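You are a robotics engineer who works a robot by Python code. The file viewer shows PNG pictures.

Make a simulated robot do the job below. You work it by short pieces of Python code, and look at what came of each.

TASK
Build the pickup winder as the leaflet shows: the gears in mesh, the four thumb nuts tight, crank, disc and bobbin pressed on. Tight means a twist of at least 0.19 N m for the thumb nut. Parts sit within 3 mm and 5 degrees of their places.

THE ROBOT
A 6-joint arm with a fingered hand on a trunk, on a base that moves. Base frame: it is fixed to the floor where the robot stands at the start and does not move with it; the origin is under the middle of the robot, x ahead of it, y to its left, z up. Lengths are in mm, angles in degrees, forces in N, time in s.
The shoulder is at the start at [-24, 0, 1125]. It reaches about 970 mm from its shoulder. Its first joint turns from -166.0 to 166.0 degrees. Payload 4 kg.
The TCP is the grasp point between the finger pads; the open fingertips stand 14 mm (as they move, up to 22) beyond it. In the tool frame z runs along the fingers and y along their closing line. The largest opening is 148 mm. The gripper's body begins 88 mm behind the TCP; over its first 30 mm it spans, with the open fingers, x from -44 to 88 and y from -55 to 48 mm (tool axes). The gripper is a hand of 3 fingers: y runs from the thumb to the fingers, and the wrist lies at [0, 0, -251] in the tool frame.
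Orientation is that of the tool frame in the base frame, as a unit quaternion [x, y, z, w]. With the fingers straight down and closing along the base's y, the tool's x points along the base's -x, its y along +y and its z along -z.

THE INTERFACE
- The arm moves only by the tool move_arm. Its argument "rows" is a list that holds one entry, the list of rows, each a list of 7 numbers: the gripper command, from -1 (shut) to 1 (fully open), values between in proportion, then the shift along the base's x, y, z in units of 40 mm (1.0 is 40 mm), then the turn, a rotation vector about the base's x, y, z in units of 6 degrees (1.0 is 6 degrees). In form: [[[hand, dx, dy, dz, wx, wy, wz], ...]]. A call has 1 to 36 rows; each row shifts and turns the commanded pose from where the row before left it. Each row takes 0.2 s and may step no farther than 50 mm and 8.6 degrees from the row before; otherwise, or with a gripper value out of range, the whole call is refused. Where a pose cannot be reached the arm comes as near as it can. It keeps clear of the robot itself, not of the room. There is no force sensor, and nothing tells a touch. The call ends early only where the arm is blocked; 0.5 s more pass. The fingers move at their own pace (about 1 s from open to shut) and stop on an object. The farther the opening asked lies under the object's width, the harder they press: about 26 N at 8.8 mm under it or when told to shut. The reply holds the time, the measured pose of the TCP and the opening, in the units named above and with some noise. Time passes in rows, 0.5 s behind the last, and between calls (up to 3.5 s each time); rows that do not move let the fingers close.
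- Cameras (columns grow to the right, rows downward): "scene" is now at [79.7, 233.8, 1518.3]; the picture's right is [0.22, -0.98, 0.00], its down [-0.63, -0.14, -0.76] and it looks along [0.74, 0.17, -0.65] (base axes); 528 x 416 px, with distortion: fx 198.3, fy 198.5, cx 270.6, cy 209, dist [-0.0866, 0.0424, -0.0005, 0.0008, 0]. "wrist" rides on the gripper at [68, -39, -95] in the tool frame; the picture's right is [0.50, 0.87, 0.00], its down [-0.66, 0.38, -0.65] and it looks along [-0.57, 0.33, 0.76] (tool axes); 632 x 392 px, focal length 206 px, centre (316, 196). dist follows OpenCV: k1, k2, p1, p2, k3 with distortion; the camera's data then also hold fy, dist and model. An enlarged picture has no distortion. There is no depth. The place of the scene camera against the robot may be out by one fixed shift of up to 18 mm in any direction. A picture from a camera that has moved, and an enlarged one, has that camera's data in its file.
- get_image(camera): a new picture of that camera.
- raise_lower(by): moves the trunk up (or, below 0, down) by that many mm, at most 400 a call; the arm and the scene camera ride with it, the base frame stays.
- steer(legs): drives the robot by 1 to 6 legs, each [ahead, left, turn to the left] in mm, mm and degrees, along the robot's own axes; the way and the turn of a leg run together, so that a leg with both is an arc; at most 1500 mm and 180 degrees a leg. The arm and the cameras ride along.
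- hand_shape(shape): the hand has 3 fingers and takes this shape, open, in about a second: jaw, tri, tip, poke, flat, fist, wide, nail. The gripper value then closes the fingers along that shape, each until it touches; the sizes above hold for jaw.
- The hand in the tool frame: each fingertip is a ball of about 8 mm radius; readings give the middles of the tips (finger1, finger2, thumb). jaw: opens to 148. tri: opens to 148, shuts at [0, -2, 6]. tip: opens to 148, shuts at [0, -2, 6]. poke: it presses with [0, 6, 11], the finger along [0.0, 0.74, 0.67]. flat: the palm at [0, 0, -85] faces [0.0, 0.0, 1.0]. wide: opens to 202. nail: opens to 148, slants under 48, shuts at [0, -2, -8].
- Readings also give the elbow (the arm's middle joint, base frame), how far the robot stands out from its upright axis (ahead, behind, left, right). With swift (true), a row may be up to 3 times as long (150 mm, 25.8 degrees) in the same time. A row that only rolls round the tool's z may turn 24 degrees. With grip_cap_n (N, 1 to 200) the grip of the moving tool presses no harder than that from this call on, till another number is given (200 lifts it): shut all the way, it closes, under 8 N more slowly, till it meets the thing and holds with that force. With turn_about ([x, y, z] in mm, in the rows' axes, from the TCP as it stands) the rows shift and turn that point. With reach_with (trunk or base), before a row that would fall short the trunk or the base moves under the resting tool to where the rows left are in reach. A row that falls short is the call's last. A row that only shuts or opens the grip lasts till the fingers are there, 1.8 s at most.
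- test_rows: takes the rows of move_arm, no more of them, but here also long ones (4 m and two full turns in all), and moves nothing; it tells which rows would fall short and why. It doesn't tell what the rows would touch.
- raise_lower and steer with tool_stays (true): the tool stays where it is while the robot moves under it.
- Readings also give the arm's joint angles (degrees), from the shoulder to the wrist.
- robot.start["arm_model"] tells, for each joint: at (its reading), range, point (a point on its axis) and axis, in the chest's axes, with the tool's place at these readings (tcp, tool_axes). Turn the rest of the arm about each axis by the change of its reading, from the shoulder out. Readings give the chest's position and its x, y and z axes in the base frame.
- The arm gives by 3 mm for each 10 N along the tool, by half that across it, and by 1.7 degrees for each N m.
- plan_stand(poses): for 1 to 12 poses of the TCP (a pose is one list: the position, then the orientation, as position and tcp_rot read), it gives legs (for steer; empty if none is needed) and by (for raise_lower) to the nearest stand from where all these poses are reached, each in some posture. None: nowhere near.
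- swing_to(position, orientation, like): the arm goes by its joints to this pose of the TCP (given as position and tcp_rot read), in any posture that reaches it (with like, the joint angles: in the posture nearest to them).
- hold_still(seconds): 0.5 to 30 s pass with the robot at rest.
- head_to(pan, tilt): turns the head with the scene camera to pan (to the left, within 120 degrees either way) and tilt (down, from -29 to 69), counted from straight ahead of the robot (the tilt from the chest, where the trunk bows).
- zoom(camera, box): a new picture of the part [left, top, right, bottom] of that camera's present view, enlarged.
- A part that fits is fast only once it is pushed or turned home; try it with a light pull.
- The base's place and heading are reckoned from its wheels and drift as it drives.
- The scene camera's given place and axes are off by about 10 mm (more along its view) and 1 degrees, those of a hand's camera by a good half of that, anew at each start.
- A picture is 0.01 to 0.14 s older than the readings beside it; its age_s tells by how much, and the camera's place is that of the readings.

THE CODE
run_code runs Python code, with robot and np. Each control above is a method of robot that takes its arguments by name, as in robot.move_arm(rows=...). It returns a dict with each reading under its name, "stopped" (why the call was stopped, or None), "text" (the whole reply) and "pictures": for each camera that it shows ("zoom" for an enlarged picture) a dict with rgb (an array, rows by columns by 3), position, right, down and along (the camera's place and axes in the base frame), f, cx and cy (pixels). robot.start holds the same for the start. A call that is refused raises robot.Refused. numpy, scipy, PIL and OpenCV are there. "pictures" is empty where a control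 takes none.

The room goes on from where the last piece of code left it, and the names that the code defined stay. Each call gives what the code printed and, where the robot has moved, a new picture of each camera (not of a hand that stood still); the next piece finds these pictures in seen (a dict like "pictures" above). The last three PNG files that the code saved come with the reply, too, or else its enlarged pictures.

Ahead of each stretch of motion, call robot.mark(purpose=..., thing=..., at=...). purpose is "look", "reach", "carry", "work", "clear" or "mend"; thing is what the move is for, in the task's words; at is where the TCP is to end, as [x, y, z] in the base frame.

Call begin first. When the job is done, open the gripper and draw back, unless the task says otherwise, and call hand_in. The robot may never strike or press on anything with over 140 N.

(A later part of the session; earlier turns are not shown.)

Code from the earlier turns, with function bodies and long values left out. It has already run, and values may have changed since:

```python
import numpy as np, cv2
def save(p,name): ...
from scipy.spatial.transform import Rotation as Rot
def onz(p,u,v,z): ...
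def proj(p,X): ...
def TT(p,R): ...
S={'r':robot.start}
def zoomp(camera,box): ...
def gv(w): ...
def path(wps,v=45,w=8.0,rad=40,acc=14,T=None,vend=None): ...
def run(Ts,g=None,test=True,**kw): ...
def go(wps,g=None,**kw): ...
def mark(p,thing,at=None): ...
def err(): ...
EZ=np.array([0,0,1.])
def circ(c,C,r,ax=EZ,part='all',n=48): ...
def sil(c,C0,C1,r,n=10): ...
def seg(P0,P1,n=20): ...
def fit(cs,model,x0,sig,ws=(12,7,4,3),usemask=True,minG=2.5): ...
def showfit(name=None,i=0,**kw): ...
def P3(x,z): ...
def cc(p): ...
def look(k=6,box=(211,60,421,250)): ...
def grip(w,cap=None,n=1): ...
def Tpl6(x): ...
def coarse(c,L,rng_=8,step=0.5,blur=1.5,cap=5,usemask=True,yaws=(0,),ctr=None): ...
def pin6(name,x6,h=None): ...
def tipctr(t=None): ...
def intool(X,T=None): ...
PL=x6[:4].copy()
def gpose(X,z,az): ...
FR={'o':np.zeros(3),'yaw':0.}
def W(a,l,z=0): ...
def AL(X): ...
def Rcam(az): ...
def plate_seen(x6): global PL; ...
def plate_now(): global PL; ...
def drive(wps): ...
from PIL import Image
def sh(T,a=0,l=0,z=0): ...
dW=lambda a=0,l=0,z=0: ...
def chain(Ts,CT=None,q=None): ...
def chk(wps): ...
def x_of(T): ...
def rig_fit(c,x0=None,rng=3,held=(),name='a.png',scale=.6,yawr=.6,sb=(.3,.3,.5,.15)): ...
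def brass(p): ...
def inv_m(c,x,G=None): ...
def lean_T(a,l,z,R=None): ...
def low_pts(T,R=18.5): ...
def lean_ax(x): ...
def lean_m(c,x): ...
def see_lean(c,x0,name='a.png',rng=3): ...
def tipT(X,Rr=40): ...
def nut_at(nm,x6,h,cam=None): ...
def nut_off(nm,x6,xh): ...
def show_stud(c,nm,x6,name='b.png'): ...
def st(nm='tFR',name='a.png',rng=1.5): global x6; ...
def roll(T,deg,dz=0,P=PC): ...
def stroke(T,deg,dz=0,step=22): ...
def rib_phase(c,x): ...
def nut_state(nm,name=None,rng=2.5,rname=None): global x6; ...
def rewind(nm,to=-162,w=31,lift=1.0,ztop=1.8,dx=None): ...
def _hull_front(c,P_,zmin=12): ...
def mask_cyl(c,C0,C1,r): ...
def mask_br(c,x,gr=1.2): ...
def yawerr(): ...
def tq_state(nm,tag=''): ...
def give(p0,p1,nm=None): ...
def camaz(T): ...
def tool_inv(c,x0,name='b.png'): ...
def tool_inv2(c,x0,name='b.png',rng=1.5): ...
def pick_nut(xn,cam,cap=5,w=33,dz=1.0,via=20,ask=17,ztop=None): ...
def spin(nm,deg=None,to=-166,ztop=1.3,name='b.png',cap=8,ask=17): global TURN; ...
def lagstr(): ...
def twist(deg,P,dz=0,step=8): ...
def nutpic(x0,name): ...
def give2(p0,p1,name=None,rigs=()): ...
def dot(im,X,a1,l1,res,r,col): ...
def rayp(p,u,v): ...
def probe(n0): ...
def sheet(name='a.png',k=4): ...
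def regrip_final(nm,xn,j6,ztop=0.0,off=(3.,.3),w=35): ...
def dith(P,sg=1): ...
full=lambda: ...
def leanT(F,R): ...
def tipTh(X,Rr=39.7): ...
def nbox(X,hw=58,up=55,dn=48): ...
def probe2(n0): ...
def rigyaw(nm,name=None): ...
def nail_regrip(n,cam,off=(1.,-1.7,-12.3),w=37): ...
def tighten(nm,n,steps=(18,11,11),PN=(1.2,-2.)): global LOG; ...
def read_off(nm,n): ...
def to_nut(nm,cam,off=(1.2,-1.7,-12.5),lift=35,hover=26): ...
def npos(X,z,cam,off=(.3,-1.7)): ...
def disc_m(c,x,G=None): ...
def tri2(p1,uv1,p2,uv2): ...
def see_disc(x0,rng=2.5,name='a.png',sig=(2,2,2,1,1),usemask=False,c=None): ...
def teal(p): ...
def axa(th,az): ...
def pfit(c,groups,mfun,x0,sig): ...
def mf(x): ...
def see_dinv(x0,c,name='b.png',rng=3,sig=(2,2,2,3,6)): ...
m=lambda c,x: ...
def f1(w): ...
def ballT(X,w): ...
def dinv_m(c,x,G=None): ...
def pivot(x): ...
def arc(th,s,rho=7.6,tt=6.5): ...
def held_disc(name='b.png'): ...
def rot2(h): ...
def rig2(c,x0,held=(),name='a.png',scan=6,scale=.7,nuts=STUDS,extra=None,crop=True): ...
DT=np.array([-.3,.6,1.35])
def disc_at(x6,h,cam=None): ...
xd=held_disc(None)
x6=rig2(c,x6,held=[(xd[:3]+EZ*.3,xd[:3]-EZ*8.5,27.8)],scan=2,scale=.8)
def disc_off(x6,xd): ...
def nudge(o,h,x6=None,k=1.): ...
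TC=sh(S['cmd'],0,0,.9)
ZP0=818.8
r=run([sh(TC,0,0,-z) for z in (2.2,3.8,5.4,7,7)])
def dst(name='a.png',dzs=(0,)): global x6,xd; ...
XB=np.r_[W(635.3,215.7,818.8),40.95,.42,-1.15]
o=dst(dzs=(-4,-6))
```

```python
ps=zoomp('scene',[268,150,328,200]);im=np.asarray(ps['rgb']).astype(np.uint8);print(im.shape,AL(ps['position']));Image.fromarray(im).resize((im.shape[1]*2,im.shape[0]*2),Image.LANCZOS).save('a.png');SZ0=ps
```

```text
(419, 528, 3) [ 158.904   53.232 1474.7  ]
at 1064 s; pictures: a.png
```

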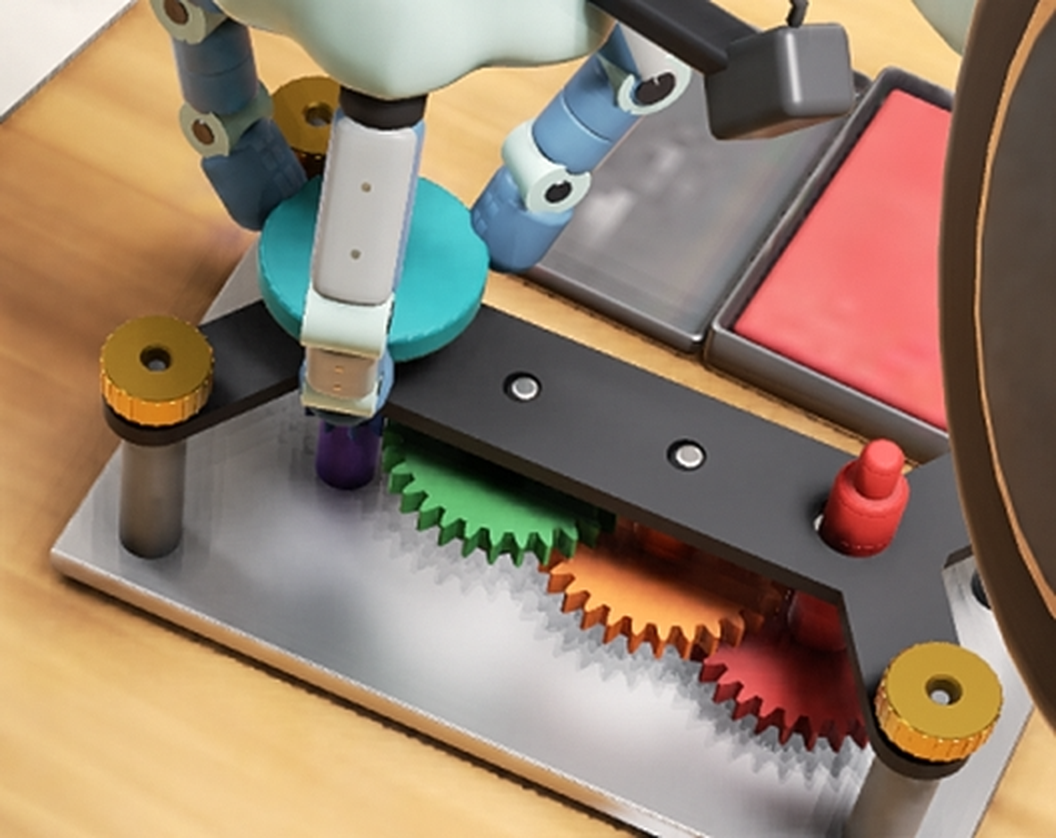

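```python
Tn=S['cmd'].copy();Tn[2,3]=898.6;print(TC[2,3],S['cmd'][2,3])
r=run([sh(Tn,0,0,-2.5),Tn,sh(Tn,0,0,1.),sh(Tn,0,0,1.8)],-1.,grip_cap_n=8);print(r['width'],r['fingertips'])
DT[2]=0;o=dst(None,dzs=(0,1.5));print('pull about',round((x6[2]-ZP0)/.3,1),'N');err()
ps=zoomp('scene',[268,150,328,200]);SZ1=ps
def two(pa,pb,box,k=5,name='a.png'):
    ims=[cv2.resize(np.asarray(p['rgb']).astype(np.uint8)[box[1]:box[3],box[0]:box[2]],None,fx=k,fy=k,interpolation=cv2.INTER_CUBIC) for p in (pa,pb)];Image.fromarray(np.clip((np.hstack(ims)/255.)**.7*280,0,255).astype(np.uint8)).save(name)
two(SZ0,SZ1,(125,140,245,260))
```

```text
899.8621785614966 892.8621785614966
49.0 [[28.0, 14.2, 4.7], [-28.3, 15.9, 6.0], [-0.4, -31.9, 5.6]]
disc top [627.6  277.75 899.7 ] [-0.4 -0.7] n=84 in=0.77 med=0.31 in tool [-0.09  0.38  0.7 ]
rig [635.13 215.73 818.53] [40.95  0.41 -1.11  0.28  0.43 50.48 -0.28] n=213 in=0.69 med=0.45 143 s4 [627.71 277.8  888.97] s1 [639.79 152.31 898.06]
rig [635.13 215.73 818.53] [40.95  0.41 -1.11  0.28  0.43 50.48 -0.28] n=213 in=0.69 med=0.45 143 s4 [627.71 277.8  888.97] s1 [639.79 152.31 898.06]
disc vs stub [0.04 0.03] hub bottom at 62.74 tilt vs plate [0.3 0.1]
pull about -0.9 N
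cam-cmd [ 1.51 -0.59 -5.83] [-0.86  0.5   0.  ] read-cmd [ 0.5 -2.2 -5. ] w 49.0 q [-30.8  55.7  52.3  -4.   66.1 -95.4] t 1065.6
at 1066 s; pictures: scene, wrist, a.png
```

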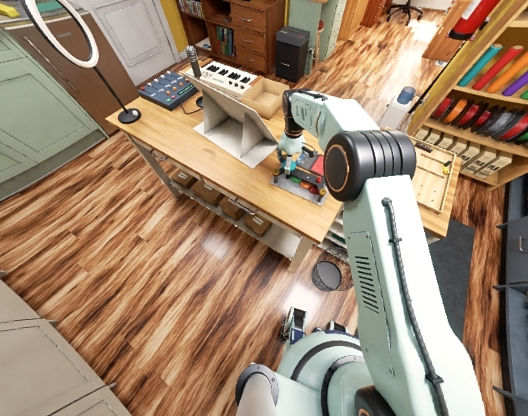

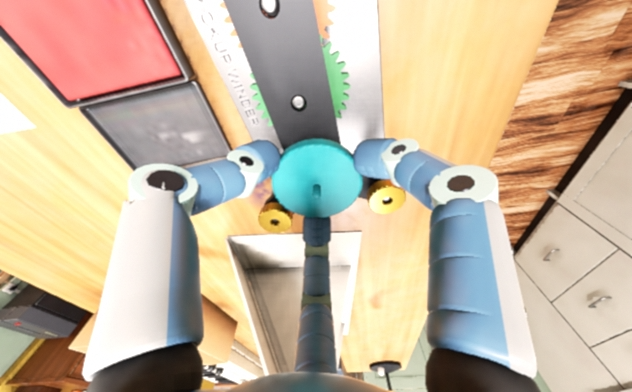

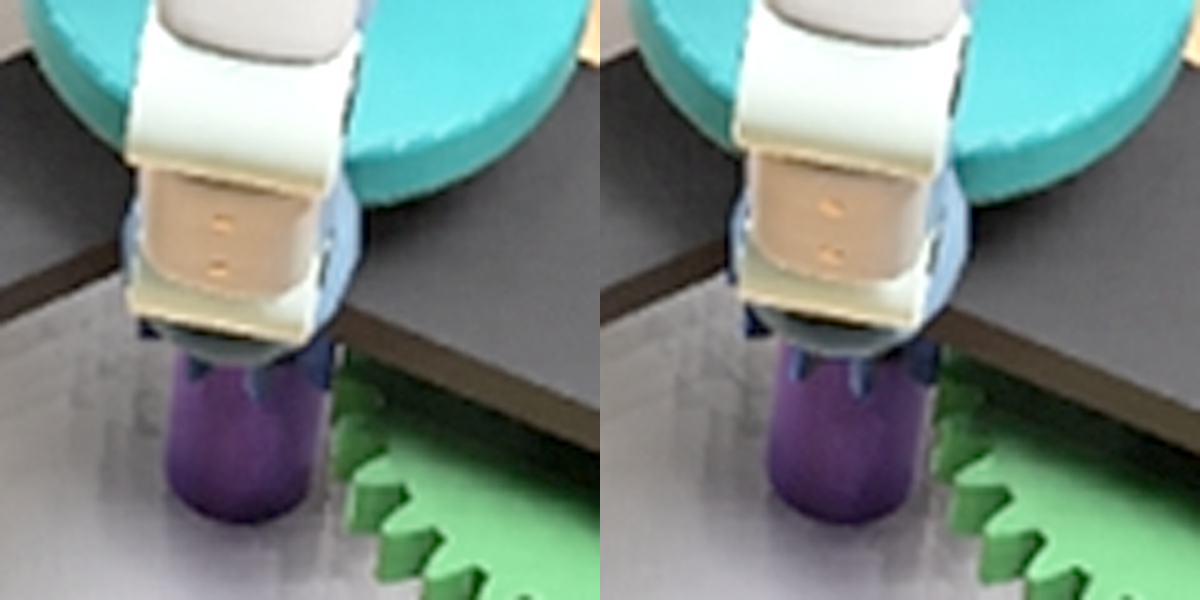

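```python
r=run([sh(Tn,0,0,3.),sh(Tn,0,0,4.)]);print(r['width'],r['fingertips'])
DT[2]=.7;o=dst(None,dzs=(0,));print('pull about',round((x6[2]-ZP0)/.3,1),'N')
SZ2=zoomp('scene',[268,150,328,200]);two(SZ0,SZ2,(125,140,245,260))
```

```text
49.9 [[27.9, 16.6, 5.2], [-28.3, 15.9, 6.0], [-0.4, -31.9, 5.6]]
disc top [627.45 277.73 902.06] [-0.4 -0.5] n=84 in=0.82 med=0.35 in tool [0.02 0.49 0.54]
rig [634.98 215.52 818.82] [40.97  0.37 -1.09  0.34  0.45 50.4  -0.29] n=210 in=0.65 med=0.52 141 s4 [627.56 277.63 889.21] s1 [639.67 152.15 898.39]
disc vs stub [0.07 0.15] hub bottom at 64.85 tilt vs plate [0.4 0.2]
pull about 0.1 N
at 1066 s; pictures: scene, wrist, a.png
```

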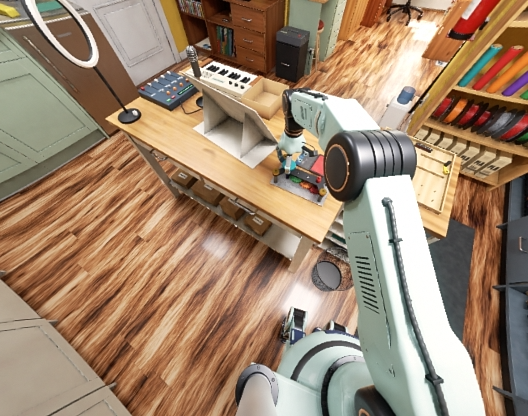

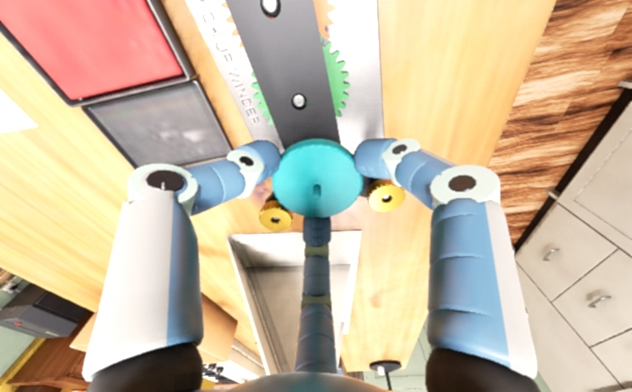

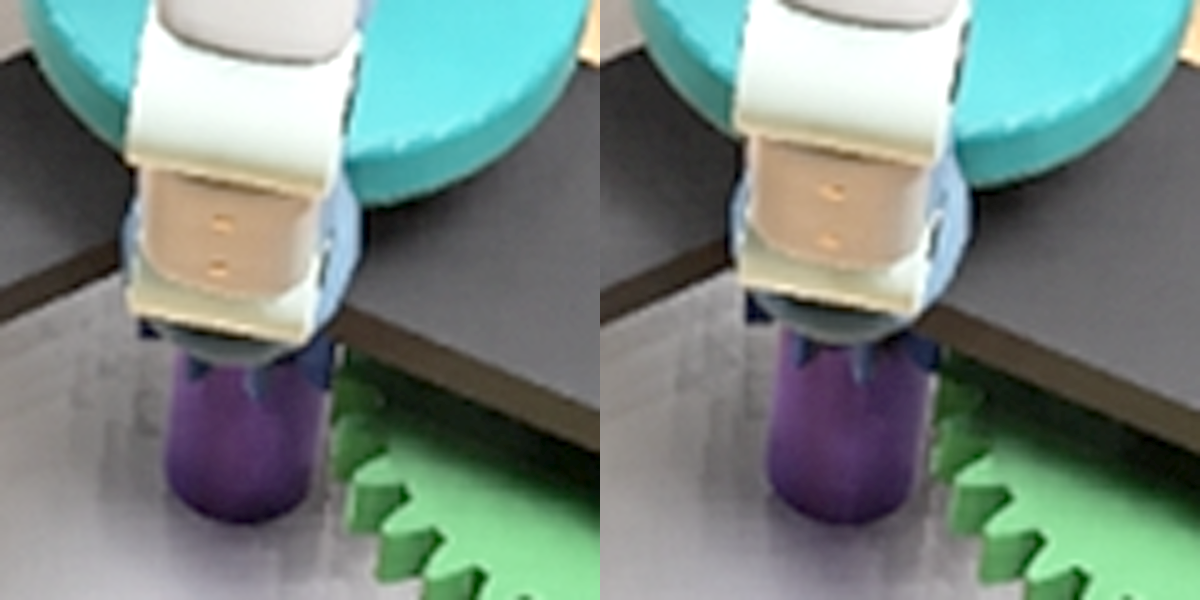

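```python
Tz=Tn.copy();Tz[2,3]=899.8
r=run([sh(Tz,0,0,z) for z in (1,-1.5,-4,-6.5,-8.5,-8.5,-4.5,-1)],-1.,grip_cap_n=26);print(r['width'],r['fingertips'])
mark('clear','disc',sh(Tz,0,0,40)[:3,3])
r=run([sh(Tz,0,0,-.3),sh(Tz,0,0,0),sh(Tz,0,0,1)],[gv(60),gv(64),gv(64)]);print(r['width'],r['fingertips'])
DT=np.array([0,.5,1.6]);o=dst('a.png',dzs=(0,))
SZ3=zoomp('scene',[268,150,328,200]);two(SZ0,SZ3,(125,140,245,260),name='b.png')
```

```text
49.3 [[27.0, 15.6, 5.1], [-26.6, 15.8, 4.8], [-0.1, -30.6, 5.6]]
63.9 [[34.1, 20.4, 5.2], [-34.7, 20.7, 4.9], [-0.3, -39.8, 5.7]]
disc top [626.97 278.24 899.58] [-0.8 -1. ] n=85 in=0.81 med=0.31 in tool [-0.09  1.18  1.22]
rig [634.99 215.52 819.05] [41.05  0.5  -1.08  0.49  0.46 50.39 -0.34] n=231 in=0.67 med=0.49 160 s4 [627.5  277.47 889.59] s1 [639.8  151.99 898.49]
disc vs stub [-0.23  0.86] hub bottom at 61.99 tilt vs plate [-0.2  0.3]
at 1070 s; pictures: scene, wrist, a.png, b.png
```

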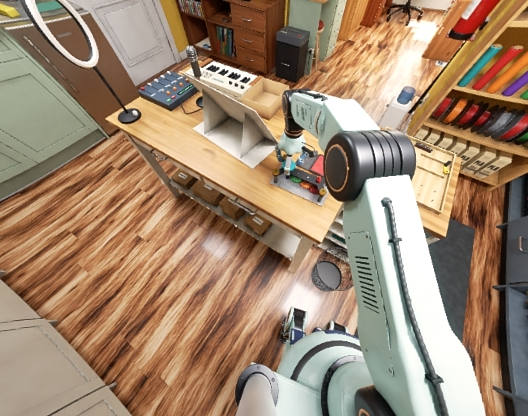

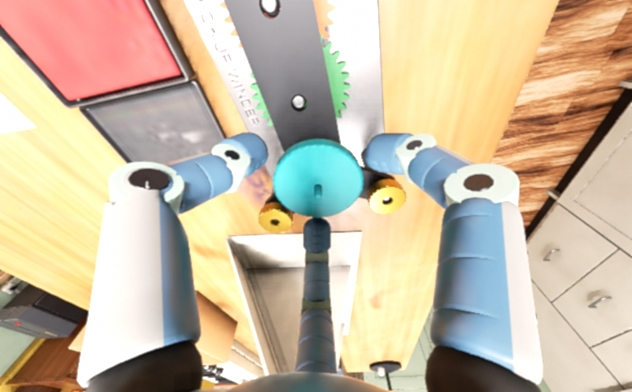

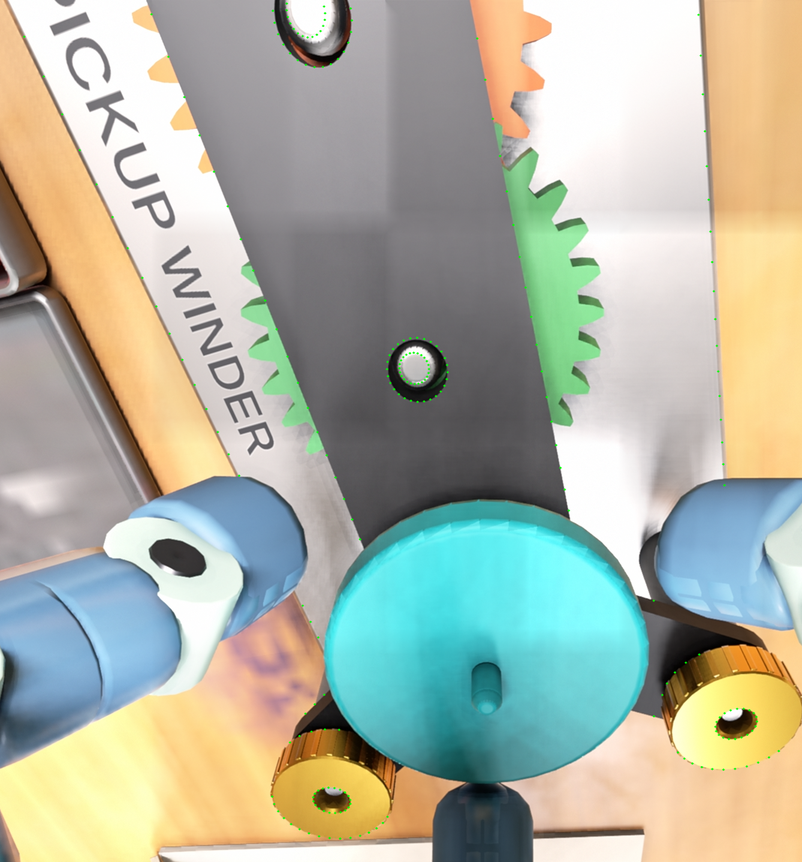

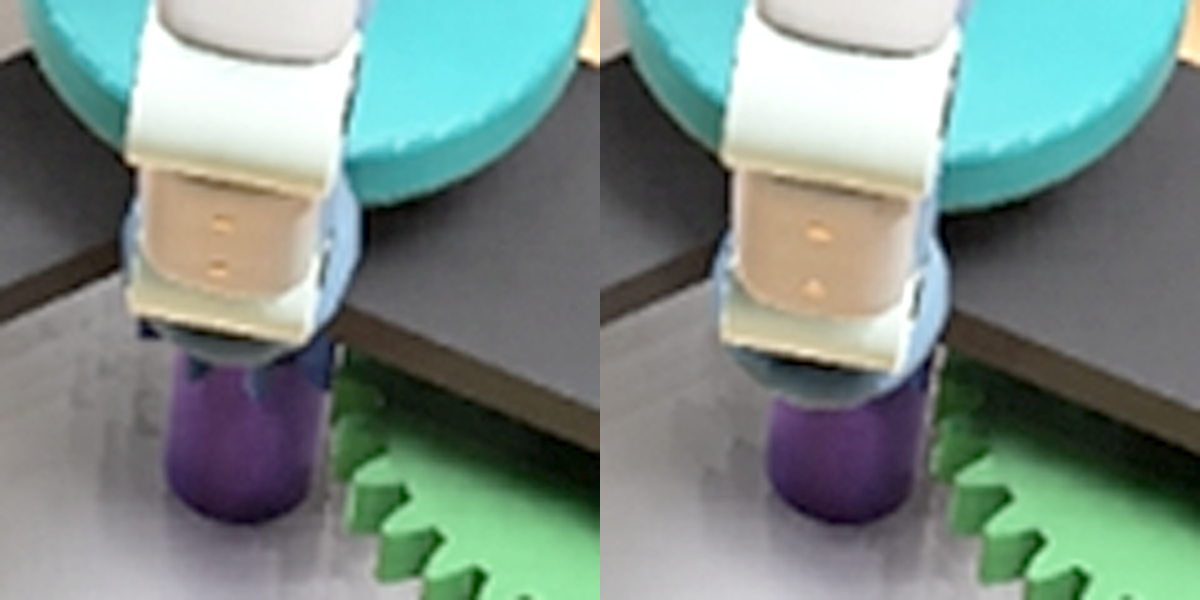

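```python
XB=x6[:6].copy();PREF=(float(AL(x6[:3])[0]),float(AL(x6[:3])[1]),float(x6[3]-FR['yaw']));plate_now();print(PREF)
b=S['r']['robot x, y, heading'];B=AL([b[0],b[1],0])[:2];h0=b[2]-24.8-FR['yaw'];T=S['cmd'].copy();rel=AL(T[:3,3])[:2]-B;dh=-4-h0
Tc=TT(P3(T[:3,3]+dW(-6,-6),936),Rcam(195-dh));Ts=path([sh(T,0,0,30),Tc],v=22,acc=9,rad=6,w=8.3);print(len(Ts),chain(Ts)[-1].round(0))
r=run(Ts,[gv(64) if t[2,3]<T[2,3]+28 else gv(32) for t in Ts],grip_cap_n=6)
rel=AL(Tc[:3,3])[:2]-B;stand=np.array([1092,-284])-rot2(dh)@rel
wps=[(171,-250,h0),(285,-455,h0+dh*.5),(*stand,h0+dh)];print(stand,chk(wps));assert min(v[0] for v in chk(wps))>400 and min(v[1] for v in chk(wps))>285
mark('reach','crank',W(1092,-284,843));r=drive(wps)
c=cc(look(5,(190,20,450,220)));save(c,'a.png');cK1=c
```

```text
(634.9943626121044, 215.5182738586735, 30.279307340561118)
10 [-31.  50.  56.  -5.  67. -46.   0.]
[ 522.383 -586.833] [(419, 569), (415, 455), (420, 309)]
base [ 521.2 -580. ] -3.7 tcp [1090.7 -276.5  936. ] t 1077.5
at 1078 s; pictures: scene, wrist, a.png
```

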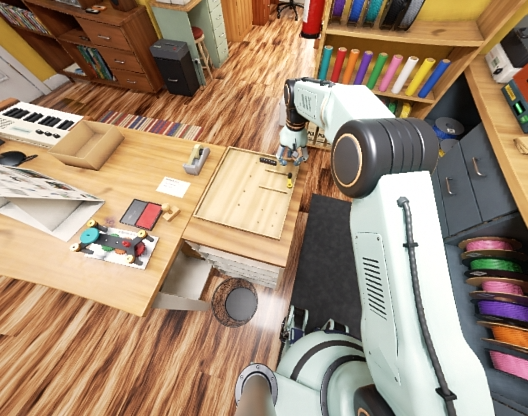

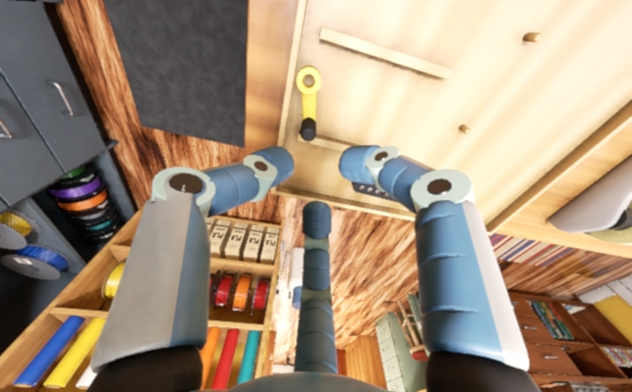

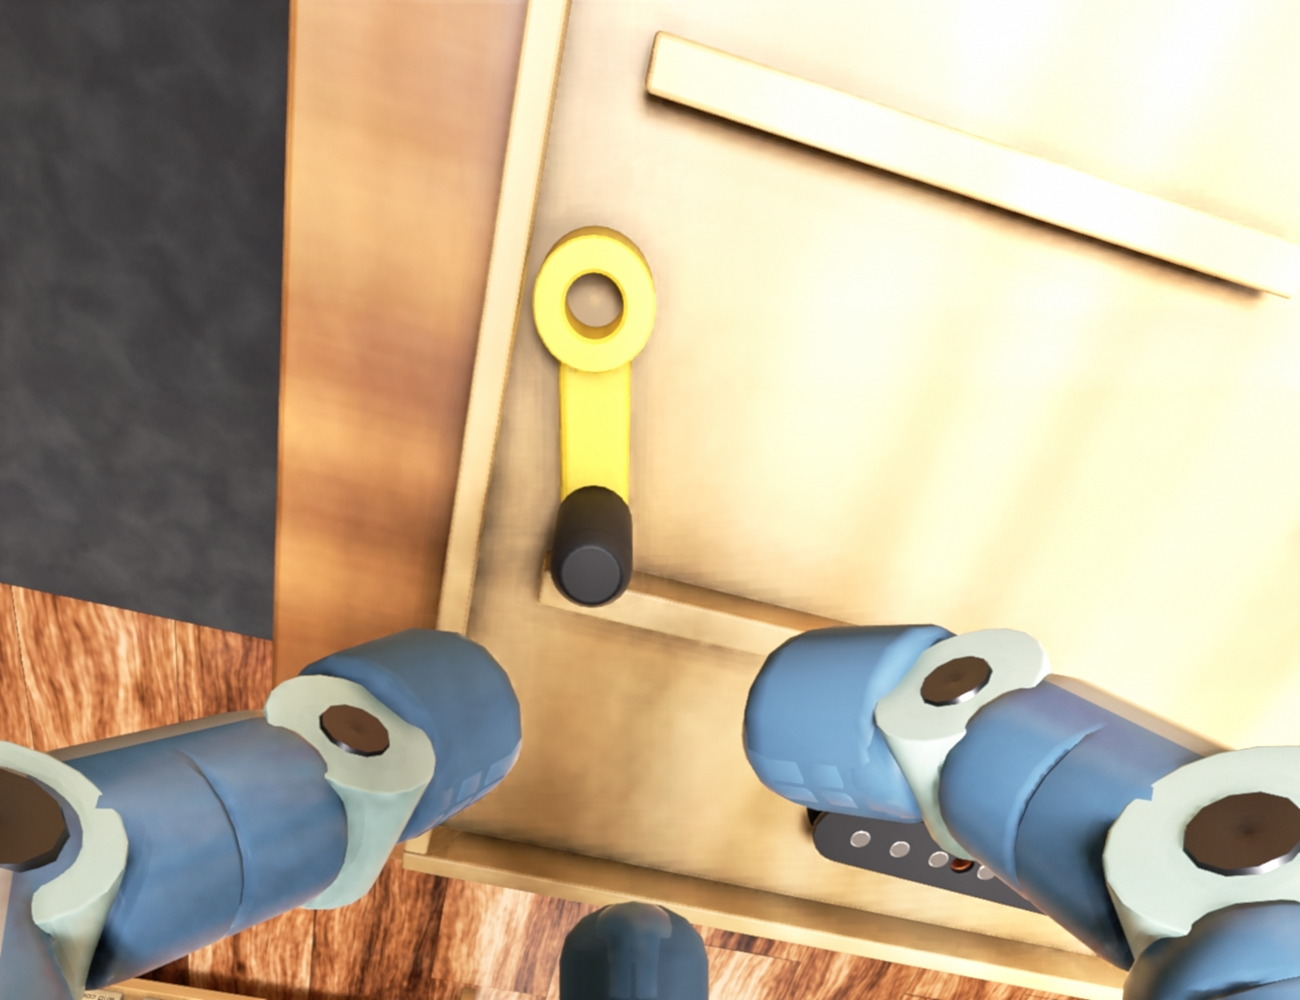

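```python
for zf in (813,815):
    print(zf,'hub top',AL(onz(c,594,305,zf+11)).round(1),np.linalg.norm(onz(c,533,303,zf+11)-onz(c,655,303,zf+11)).round(1),'hole bottom',AL(onz(c,595,299,zf)).round(1),'knob base',AL(onz(c,594,519,zf+6)).round(1),[AL(onz(c,590,573,zf+h)).round(1) for h in (30,35,40)])
Kb=onz(c,594,519,820);Hb=onz(c,594,305,825);az=np.degrees(np.arctan2(*(AL(Hb)-AL(Kb))[[1,0]]))%360;print(az,np.linalg.norm((Hb-Kb)[:2]))
CAM=az;Th=gpose(Kb,868,CAM)
r=go([Th],v=20,acc=8);err();cK2=cc(look(6,(255,40,380,215)));save(cK2,'a.png')
```

```text
813 hub top [1060.6 -293.4  824. ] 21.9 hole bottom [1061.9 -293.4  813. ] knob base [1100.4 -283.6  819. ] [array([1101.5, -283.1,  843. ]), array([1099.2, -283.4,  848. ]), array([1097. , -283.8,  853. ])]
815 hub top [1060.2 -293.4  826. ] 21.7 hole bottom [1061.5 -293.4  815. ] knob base [1099.6 -283.7  821. ] [array([1100.6, -283.3,  845. ]), array([1098.4, -283.6,  850. ]), array([1096.1, -283.9,  855. ])]
193.81283460017949 40.8052798596517
cam-cmd [-1.33  1.57 -7.67] [ 0.3   0.77 -0.11] read-cmd [-1.8  0.3 -4.4] w 31.2 q [-29.5  56.7  55.9  -3.6  60.6 -46.1] t 1079.2
at 1079 s; pictures: scene, wrist, a.png
```

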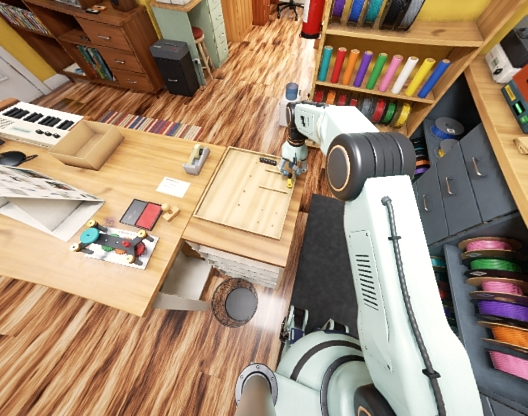

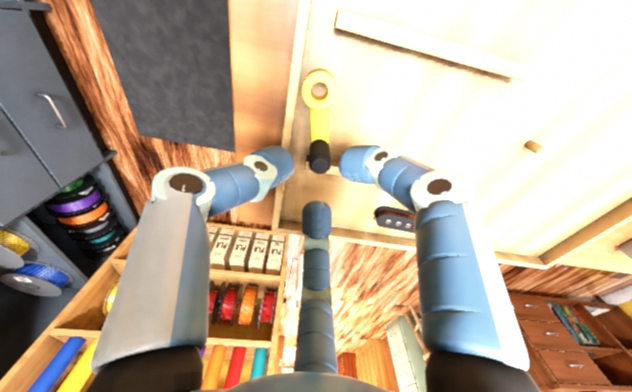

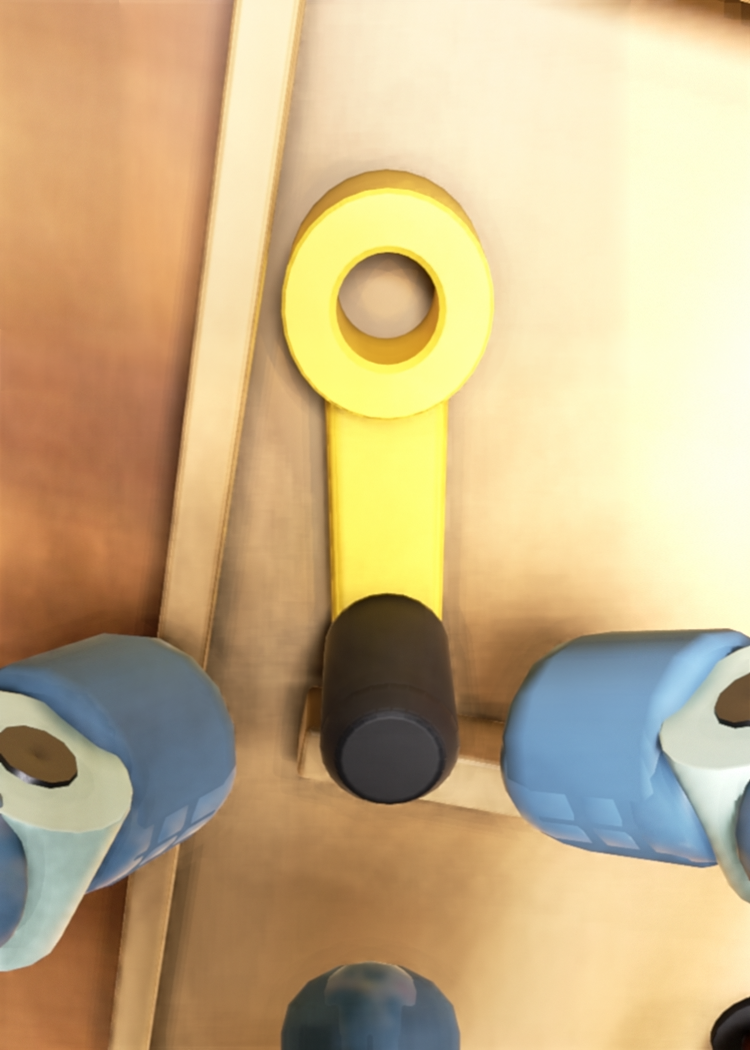

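```python
KG=dict(rH=10.9,hH=11.,rB=5.15,L=40.8,aw=7.,ha=6.,rk=8.,hk=32.,rt=5.6)
def Tk(x): return Tpl6(x[:6])
def crank_m(c,x,G=None,knob=True):
    G=KG if G is None else G;T=Tk(x);f=lambda *v:T[:3,:3]@np.array(v,float)+T[:3,3];ax=T[:3,2];H=f(0,0,G['hH']);L=G['L']
    M=[circ(c,H-ax*.4,G['rH']-.1,ax,(100,260),40),circ(c,f(0,0,.4),G['rH']-.1,ax,(-60,60),28),circ(c,H-ax*.6,G['rB'],ax,(-65,65),20),circ(c,f(0,0,.6),G['rB'],ax,(120,240),20)]
    M+=[seg(f(12,s*G['aw'],G['ha']-.6),f(L-10,s*G['aw'],G['ha']-.6),12) for s in(-1,1)]
    M+=[circ(c,f(L,0,G['ha']),G['rk'],ax,(-50,50),20)]
    if knob:M+=[sil(c,f(L,0,G['ha']+3),f(L,0,G['hk']-5),G['rk'],10),circ(c,f(L,0,G['hk']),G['rt'],ax,'all',28)]
    return M
def m(c,x):
    xx=np.array(x[:6],float)
    if c is cK1: xx[:2]+=x[6:8]
    return crank_m(c,xx,dict(zip(KG,x[8:])))
yaw=np.degrees(np.arctan2(*(Kb-Hb)[[1,0]]));Hb2=onz(cK2,388,302,825);x0=np.r_[P3(Hb2,814),yaw,0,0,(Hb-Hb2)[:2],list(KG.values())];print(AL(Hb2),[AL(onz(cK2,390,757,z)).round(1) for z in (843,846,849)],AL(onz(cK2,387,643,820)))
x=fit([cK2,cK1],m,x0,[2,2,3,3,.7,.7,3,3,1,2,.5,2,1,2,1,4,1],ws=(14,9,6,4,3),usemask=False,minG=1)
print(AL(x[:3]),x[3:8].round(2),dict(zip(KG,x[8:].round(2))),S['q'],S['sd'].round(2));showfit('a.png',k=1,pad=50);showfit('b.png',i=1,k=2,pad=30)
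```

```text
[1058.456 -292.977  825.   ] [array([1100.5, -282.2,  843. ]), array([1098.7, -282.6,  846. ]), array([1096.8, -283.1,  849. ])] [1098.238 -283.129  820.   ]
[1059.618 -292.936  812.977] [49.4  -0.83  0.19  1.49  0.34] {'rH': np.float64(11.18), 'hH': np.float64(10.2), 'rB': np.float64(5.31), 'L': np.float64(41.74), 'aw': np.float64(6.94), 'ha': np.float64(5.73), 'rk': np.float64(8.02), 'hk': np.float64(32.0), 'rt': np.float64(5.88)} n=272 in=0.78 med=0.31 [0.21 0.23 1.35 0.07 0.14 0.51 0.04 0.07 0.1  0.5  0.07 0.34 0.05 1.07 0.06 1.08 0.07]
at 1079 s; pictures: a.png, b.png
```

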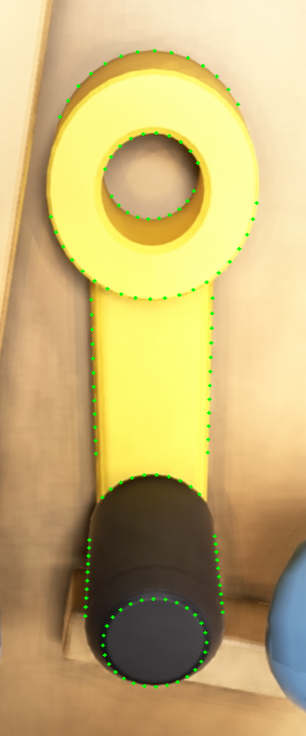

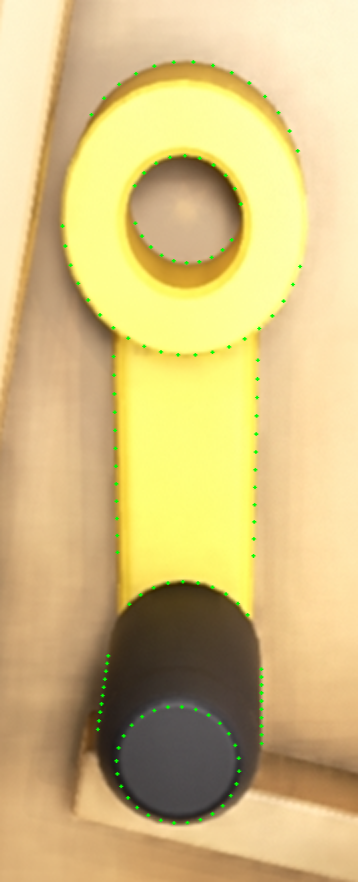

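```python
def crank_m(c,x,G=None,knob=True):
    G=KG if G is None else G;T=Tk(x);f=lambda *v:T[:3,:3]@np.array(v,float)+T[:3,3];ax=T[:3,2];H=f(0,0,G['hH']);L=G['L']
    M=[circ(c,H-ax*.4,G['rH']-.1,ax,(100,260),40),circ(c,f(0,0,.4),G['rH']-.1,ax,(-60,60),28),circ(c,H-ax*.6,G['rB'],ax,(-65,65),20),circ(c,f(0,0,.6),G['rB'],ax,(120,240),20)]
    M+=[seg(f(12,s*G['aw'],G['ha']-.6),f(L-10,s*G['aw'],G['ha']-.6),12) for s in(-1,1)]
    M+=[circ(c,f(L,0,G['ha']),G['rk'],ax,(-50,50),20)]
    if knob:M+=[sil(c,f(L,0,G['ha']+3),f(L,0,G['hk']-5),G['rk'],10),circ(c,f(L,0,G['hk']),G['rt'],ax,(-100,100),28),circ(c,f(L,0,G['hk']-G['ck']),G['rk']-.6,ax,(140,220),16)]
    return M
KG=dict(zip(KG,x[8:]));KG['ck']=1.8;KG['rt']=5.5
x0=np.r_[x[:8],list(KG.values())]
x=fit([cK2,cK1],m,x0,[2,2,2,3,.7,.7,3,3,1,1,.5,2,1,1,1,2,.5,1],ws=(6,4,3),usemask=False,minG=.8)
KG=dict(zip(KG,map(float,x[8:].round(2))));print(AL(x[:3]),x[3:8].round(2),KG,S['q']);showfit('b.png',k=1,pad=50)
xk=x[:6].copy()
def kpt(x,*v): return (Tk(x)@np.r_[v,1.])[:3]
def see_crank(x0,rng=2.5,name='a.png',sig=(2,2,2,3,1,1),knob=True,k=1,dzs=(-1.5,0,1.5),yw=2):
    x0=np.array(x0,float);p=cc(look(1,(0,0,632,392)));uv=proj(p,[kpt(x0,-14,0,0),kpt(x0,-14,0,12),kpt(x0,KG['L']+12,0,KG['hk']),kpt(x0,KG['L']+12,0,0)]);lo=uv.min(0)-[52,12];hi=uv.max(0)+[52,14]
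    c=cc(look(6,(int(lo[0]),max(0,int(lo[1])),int(hi[0]),int(hi[1]))));mm=lambda c,x:crank_m(c,x,knob=knob);best=None
    for dz in dzs:
        xx=x0+[0,0,dz,0,0,0];s,d,y_=coarse(c,mm(c,xx),rng,.25,blur=1.3,usemask=False,yaws=np.linspace(-yw,yw,5),ctr=xx[:3])
        if best is None or s>best[0]:best=(s,xx+np.r_[d,y_,0,0])
    x=fit(c,mm,best[1],sig,ws=(7,5,4,3),minG=.8,usemask=False)
    print('crank hub',AL(x[:3]).round(2),'az',round(x[3]-24.6-FR['yaw'],1),'tilt',x[4:].round(1),S['q'],'in tool: knob',intool(kpt(x,KG['L'],0,22.5)).round(2),'hub',intool(x[:3]).round(2))
    if name:showfit(name,k=k,pad=60)
    return x
Tg=gpose(kpt(xk,KG['L'],0,0),xk[2]+28.6,CAM)
r=go([sh(Tg,0,0,14),Tg],g=gv(26),v=11,acc=5,rad=4,grip_cap_n=6);print(r['width'],r['fingertips'],tipctr());xk=see_crank(xk)
```

```text
[1059.681 -292.925  812.877] [49.39 -0.94 -0.3   1.5   0.32] {'rH': 11.21, 'hH': 10.2, 'rB': 5.28, 'L': 41.44, 'aw': 6.93, 'ha': 6.03, 'rk': 7.95, 'hk': 31.76, 'rt': 5.53, 'ck': 1.77} n=260 in=0.87 med=0.25
26.5 [[18.1, 10.5, 5.5], [-18.1, 10.0, 4.6], [-0.4, -20.5, 6.0]] (array([0.139, 0.199, 5.367]), np.float64(20.705612880604765))
crank hub [1060.13 -292.33  813.83] az 12.0 tilt [-1.1  0. ] n=130 in=0.85 med=0.34 in tool: knob [-0.48  0.59  5.16] hub [ 35.85 -19.35  27.65]
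at 1080 s; pictures: scene, wrist, b.png, a.png
```

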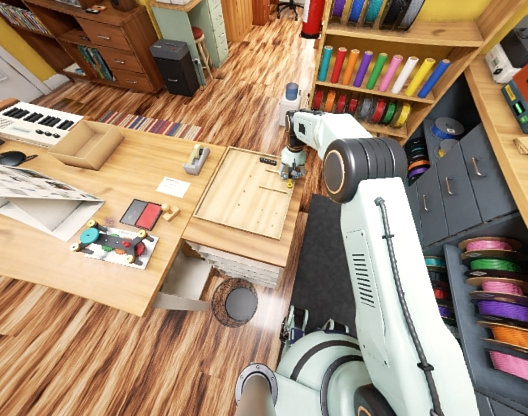

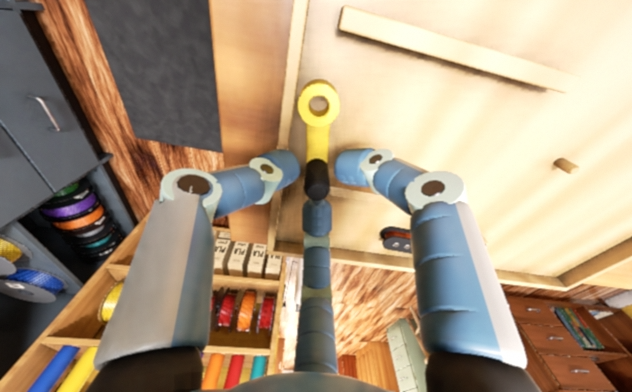

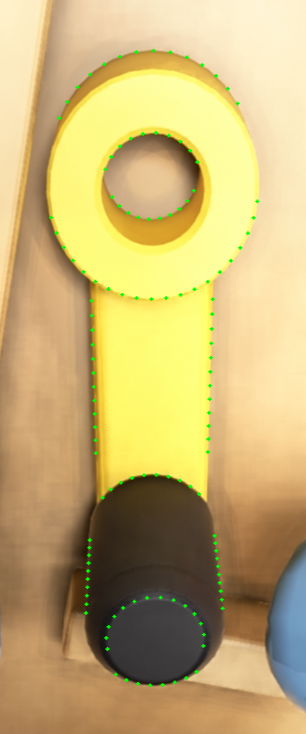

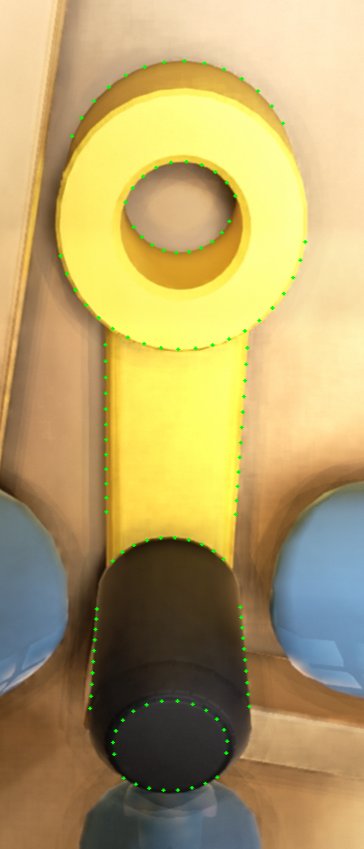

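```python
r=grip(None,6);print(tipctr());xk=see_crank(xk,1.5,name=None)
mark('carry','crank',W(636,193,925))
r=run([sh(Tg,0,.3,2.5),sh(Tg,0,1,8),sh(Tg,0,2,15),sh(Tg,0,3,20)]);print(r['width'],r['fingertips'],tipctr())
xk=see_crank(xk+np.r_[dW(0,3,20),0,0,0],sig=(2,2,2,3,4,4),dzs=(-4,-2,0,1.5),yw=3)
```

```text
w 13.5 [[11.8, 7.7, 4.9], [-12.6, 7.1, 5.3], [0.2, -13.1, 6.0]] t 1081.5
(array([-0.237,  0.778,  5.4  ]), np.float64(13.885308017002007))
crank hub [1060.73 -291.11  814.05] az 12.0 tilt [0.2 0. ] n=123 in=0.85 med=0.23 in tool: knob [-0.98  1.46  4.95] hub [ 35.61 -18.01  27.42]
12.7 [[11.8, 7.2, 5.8], [-12.6, 7.1, 5.3], [0.2, -13.1, 6.0]] (array([-0.374,  0.692,  5.7  ]), np.float64(13.803938639231125))
crank hub [1061.18 -287.93  833.59] az 11.6 tilt [-0.3 -0.4] n=123 in=0.88 med=0.29 in tool: knob [-1.25  1.62  5.1 ] hub [ 35.23 -17.72  27.89]
at 1083 s; pictures: scene, wrist, a.png
```

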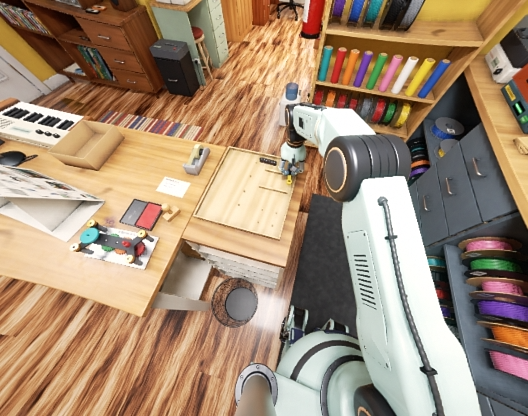

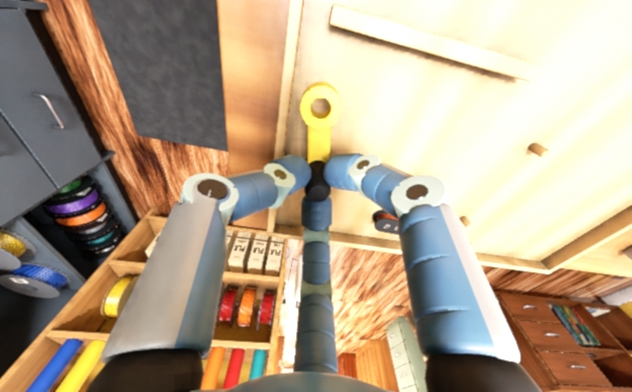

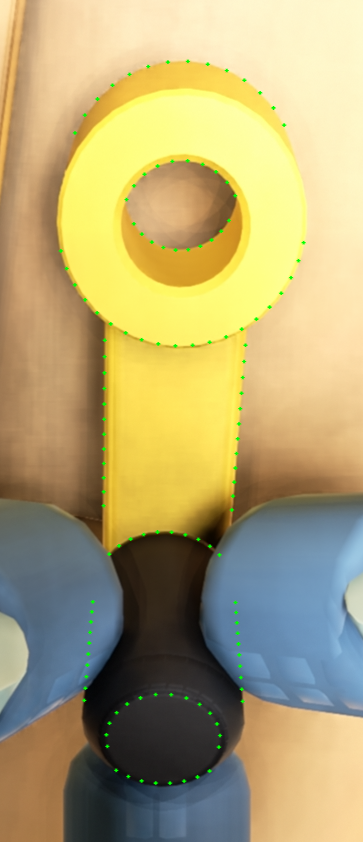

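```python
KT=np.linalg.inv(S['cmd'])@Tk(xk)
def held_crank(name='a.png',**kw):
    global KT
    x=see_crank(x_of(S['cmd']@KT),sig=(2,2,2,3,4,4),name=name,**kw);KT=np.linalg.inv(S['cmd'])@Tk(x);return x
DH=12.5;rollby=(PL[3]+90-xk[3])-DH;print(rollby)
T=S['cmd'].copy();Tc=TT(W(1075,-240,944),Rcam(camaz(T)+rollby))
Ts=path([TT(W(1097,-268,885),Rcam(camaz(T)+rollby*.2)),Tc],v=12,acc=3,rad=25,w=7);print(len(Ts),chain(Ts)[-1].round(0))
r=run(Ts);print(r['width'],r['fingertips'],tipctr());xk=held_crank(yw=4)
```

```text
71.56879230207528
14 [ -35.   51.   55.   -5.   68. -112.    0.]
12.5 [[11.8, 7.2, 5.8], [-12.0, 6.7, 5.5], [0.2, -13.1, 6.0]] (array([0.036, 0.458, 5.767]), np.float64(13.55876356775104))
crank hub [1069.48 -279.02  915.73] az 82.3 tilt [-1.5 -1.3] n=125 in=0.89 med=0.35 in tool: knob [-0.97  1.46  4.86] hub [ 35.19 -17.73  28.27]
at 1086 s; pictures: scene, wrist, a.png
```

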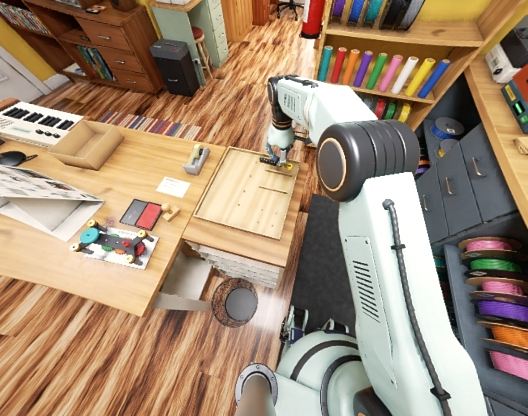

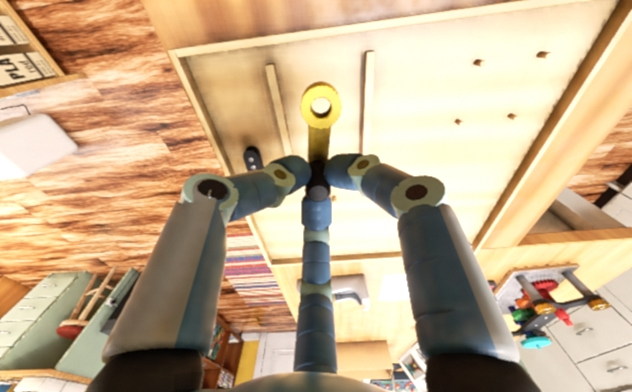

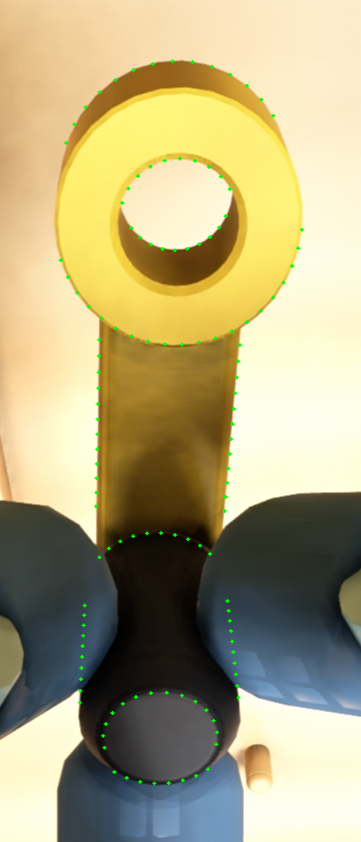

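```python
b=S['r']['robot x, y, heading'];B=AL([b[0],b[1],0])[:2];h0=b[2]-24.8-FR['yaw'];rel=AL(xk[:3])[:2]-B;tg=AL(pin6('s1',np.r_[PL,0,0],0))[:2];DH=PL[3]+90-xk[3]
stand=tg-rot2(DH)@rel+[3,-3]
wps=[(290,-456,h0+DH*.3),(*stand,h0+DH)];print(DH,stand,chk(wps),[(np.array(w[:2])+rot2(w[2]-h0)@rel).round(0) for w in wps]);assert min(v[0] for v in chk(wps))>400
r=drive(wps);print(r['width'],r['fingertips']);xk=held_crank('b.png')
def kheld(x): return [(kpt(x,0,0,0),kpt(x,0,0,10.2),12),(kpt(x,8,0,3),kpt(x,41,0,3),8.5),(kpt(x,41.4,0,0),kpt(x,41.4,0,32),9)]
TOPS=[('s4',70,81,28.),('s4',80,90,3.5)]
c=cc(look(5,(120,0,520,280)));x6=rig_fit(c,np.r_[PL[:2],819,PL[3],0,0],rng=18,held=kheld(xk))
```

```text
13.330189863344927 [ 180.511 -269.592] [(417, 305), (414, 451)] [array([ 816., -117.]), array([644., 150.])]
base [ 187.  -271.3] 10.0 tcp [639.3 190.8 944. ] t 1089.6
12.6 [[13.0, 6.7, 5.7], [-13.2, 6.7, 4.2], [0.2, -13.1, 6.0]]
crank hub [645.93 152.3  914.39] az 100.3 tilt [-1.3 -2.6] n=119 in=0.80 med=0.35 in tool: knob [-0.69  1.44  5.25] hub [ 33.41 -20.17  29.61]
rig [626.96 220.94 820.34] [41.68  0.37 -0.37  0.98  0.58 50.61 -0.06] n=129 in=0.96 med=0.23 [75, 56]
at 1090 s; pictures: scene, wrist, b.png, a.png
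```

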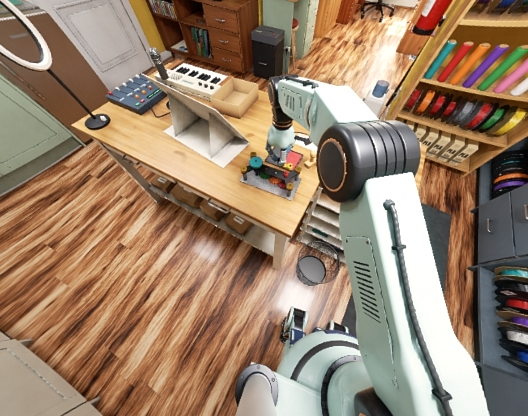

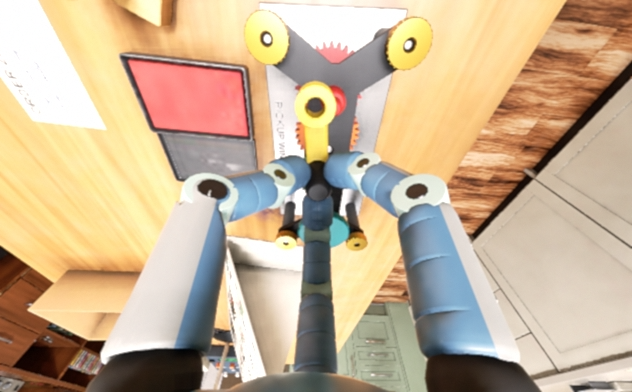

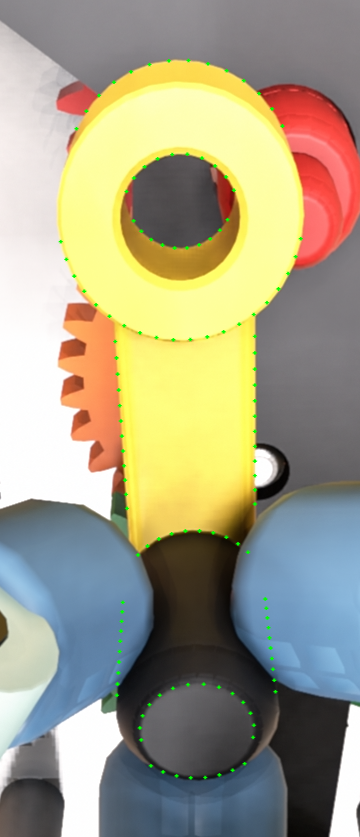

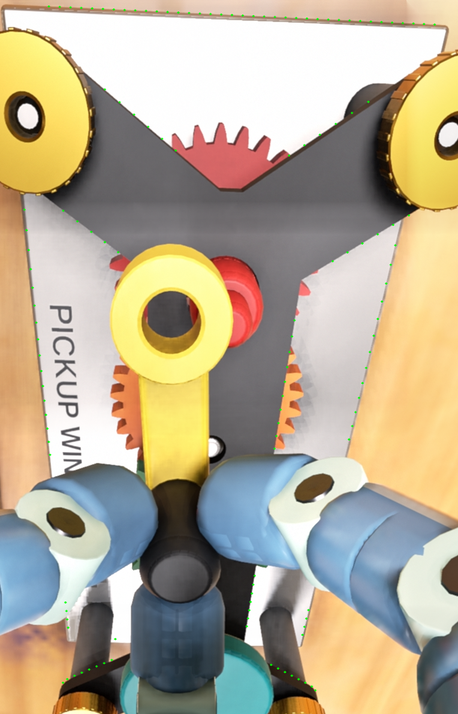

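```python
x6=rig2(c,x6,held=kheld(xk),scan=1.2,nuts=('tNR','tFR'),name=None);plate_seen(x6[:6]);XB=x6[:6].copy()
def crank_at(x6,h,d=(0,0)): return Tpl6(x6)@TT(np.array([d[0],-63+d[1],h]),Rot.from_euler('z',90,degrees=True).as_matrix())@np.linalg.inv(KT)
def crank_off(x6,xk):
    T=np.linalg.inv(Tpl6(x6))@Tk(xk);o=T[:3,3]-[0,-63,0];print('hub vs stub',o[:2].round(2),'bottom at',o[2].round(2),'yaw',round(np.degrees(np.arctan2(T[1,0],T[0,0]))-90,1),'tilt',np.degrees(T[:2,2]).round(1));return o
def kst(name='a.png',dzs=(0,),kn='b.png',**kw):
    global x6,xk
    xk=held_crank(kn,**kw);c=cc(look(5,(150,0,500,260)));best=None
    for dz in dzs:
        xx=XB.copy();xx[2]+=dz;x_=rig2(c,xx,held=kheld(xk),scan=1.8,nuts=('tNR','tFR'),name=None);q=float(S['q'].split('in=')[1][:4])*int(S['q'].split()[0][2:])
        if best is None or q>best[0]:best=(q,x_,S['fit'])
    x6=best[1];S['fit']=best[2]
    if name:im=showfit(None,k=1);Image.fromarray(im).resize((int(im.shape[1]*.7),int(im.shape[0]*.7)),Image.LANCZOS).save(name)
    return crank_off(x6,xk)
crank_off(x6,xk);Tq=crank_at(x6,87);print(AL(Tq[:3,3]),np.degrees(Rot.from_matrix(Tq[:3,:3]@S['cmd'][:3,:3].T).as_rotvec()))
mark('carry','crank',crank_at(x6,72)[:3,3])
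r=go([sh(Tq,0,0,5),Tq],v=7,acc=3,rad=4,w=2.5);print(r['fingertips']);o=kst()
```

```text
rig [626.7  221.8  820.77] [41.71  0.83 -0.94  0.72 -0.07 49.9  -0.16] n=241 in=0.81 med=0.35 109 s4 [618.71 283.27 891.67] s1 [632.48 157.89 899.84]
hub vs stub [12.99 -6.83] bottom at 94.44 yaw 4.0 tilt [-0.2 -1.9]
[636.509 191.227 935.216] [-1.527 -0.99  -3.986]
[[12.1, 7.3, 6.2], [-13.2, 6.7, 4.2], [0.2, -13.1, 6.0]]
crank hub [636.75 151.31 907.81] az 91.3 tilt [-1.   0.3] n=119 in=0.84 med=0.45 in tool: knob [-1.13  1.76  5.09] hub [ 34.95 -17.37  28.65]
rig [635.1  213.24 819.81] [41.71  0.47 -0.91  0.76 -0.   49.96 -0.11] n=191 in=0.91 med=0.19 81 s4 [627.81 275.24 890.32] s1 [640.14 149.77 899.28]
hub vs stub [-3.08  1.94] bottom at 88.57 yaw -4.4 tilt [-0.1  0.9]
at 1091 s; pictures: scene, wrist, b.png, a.png
```

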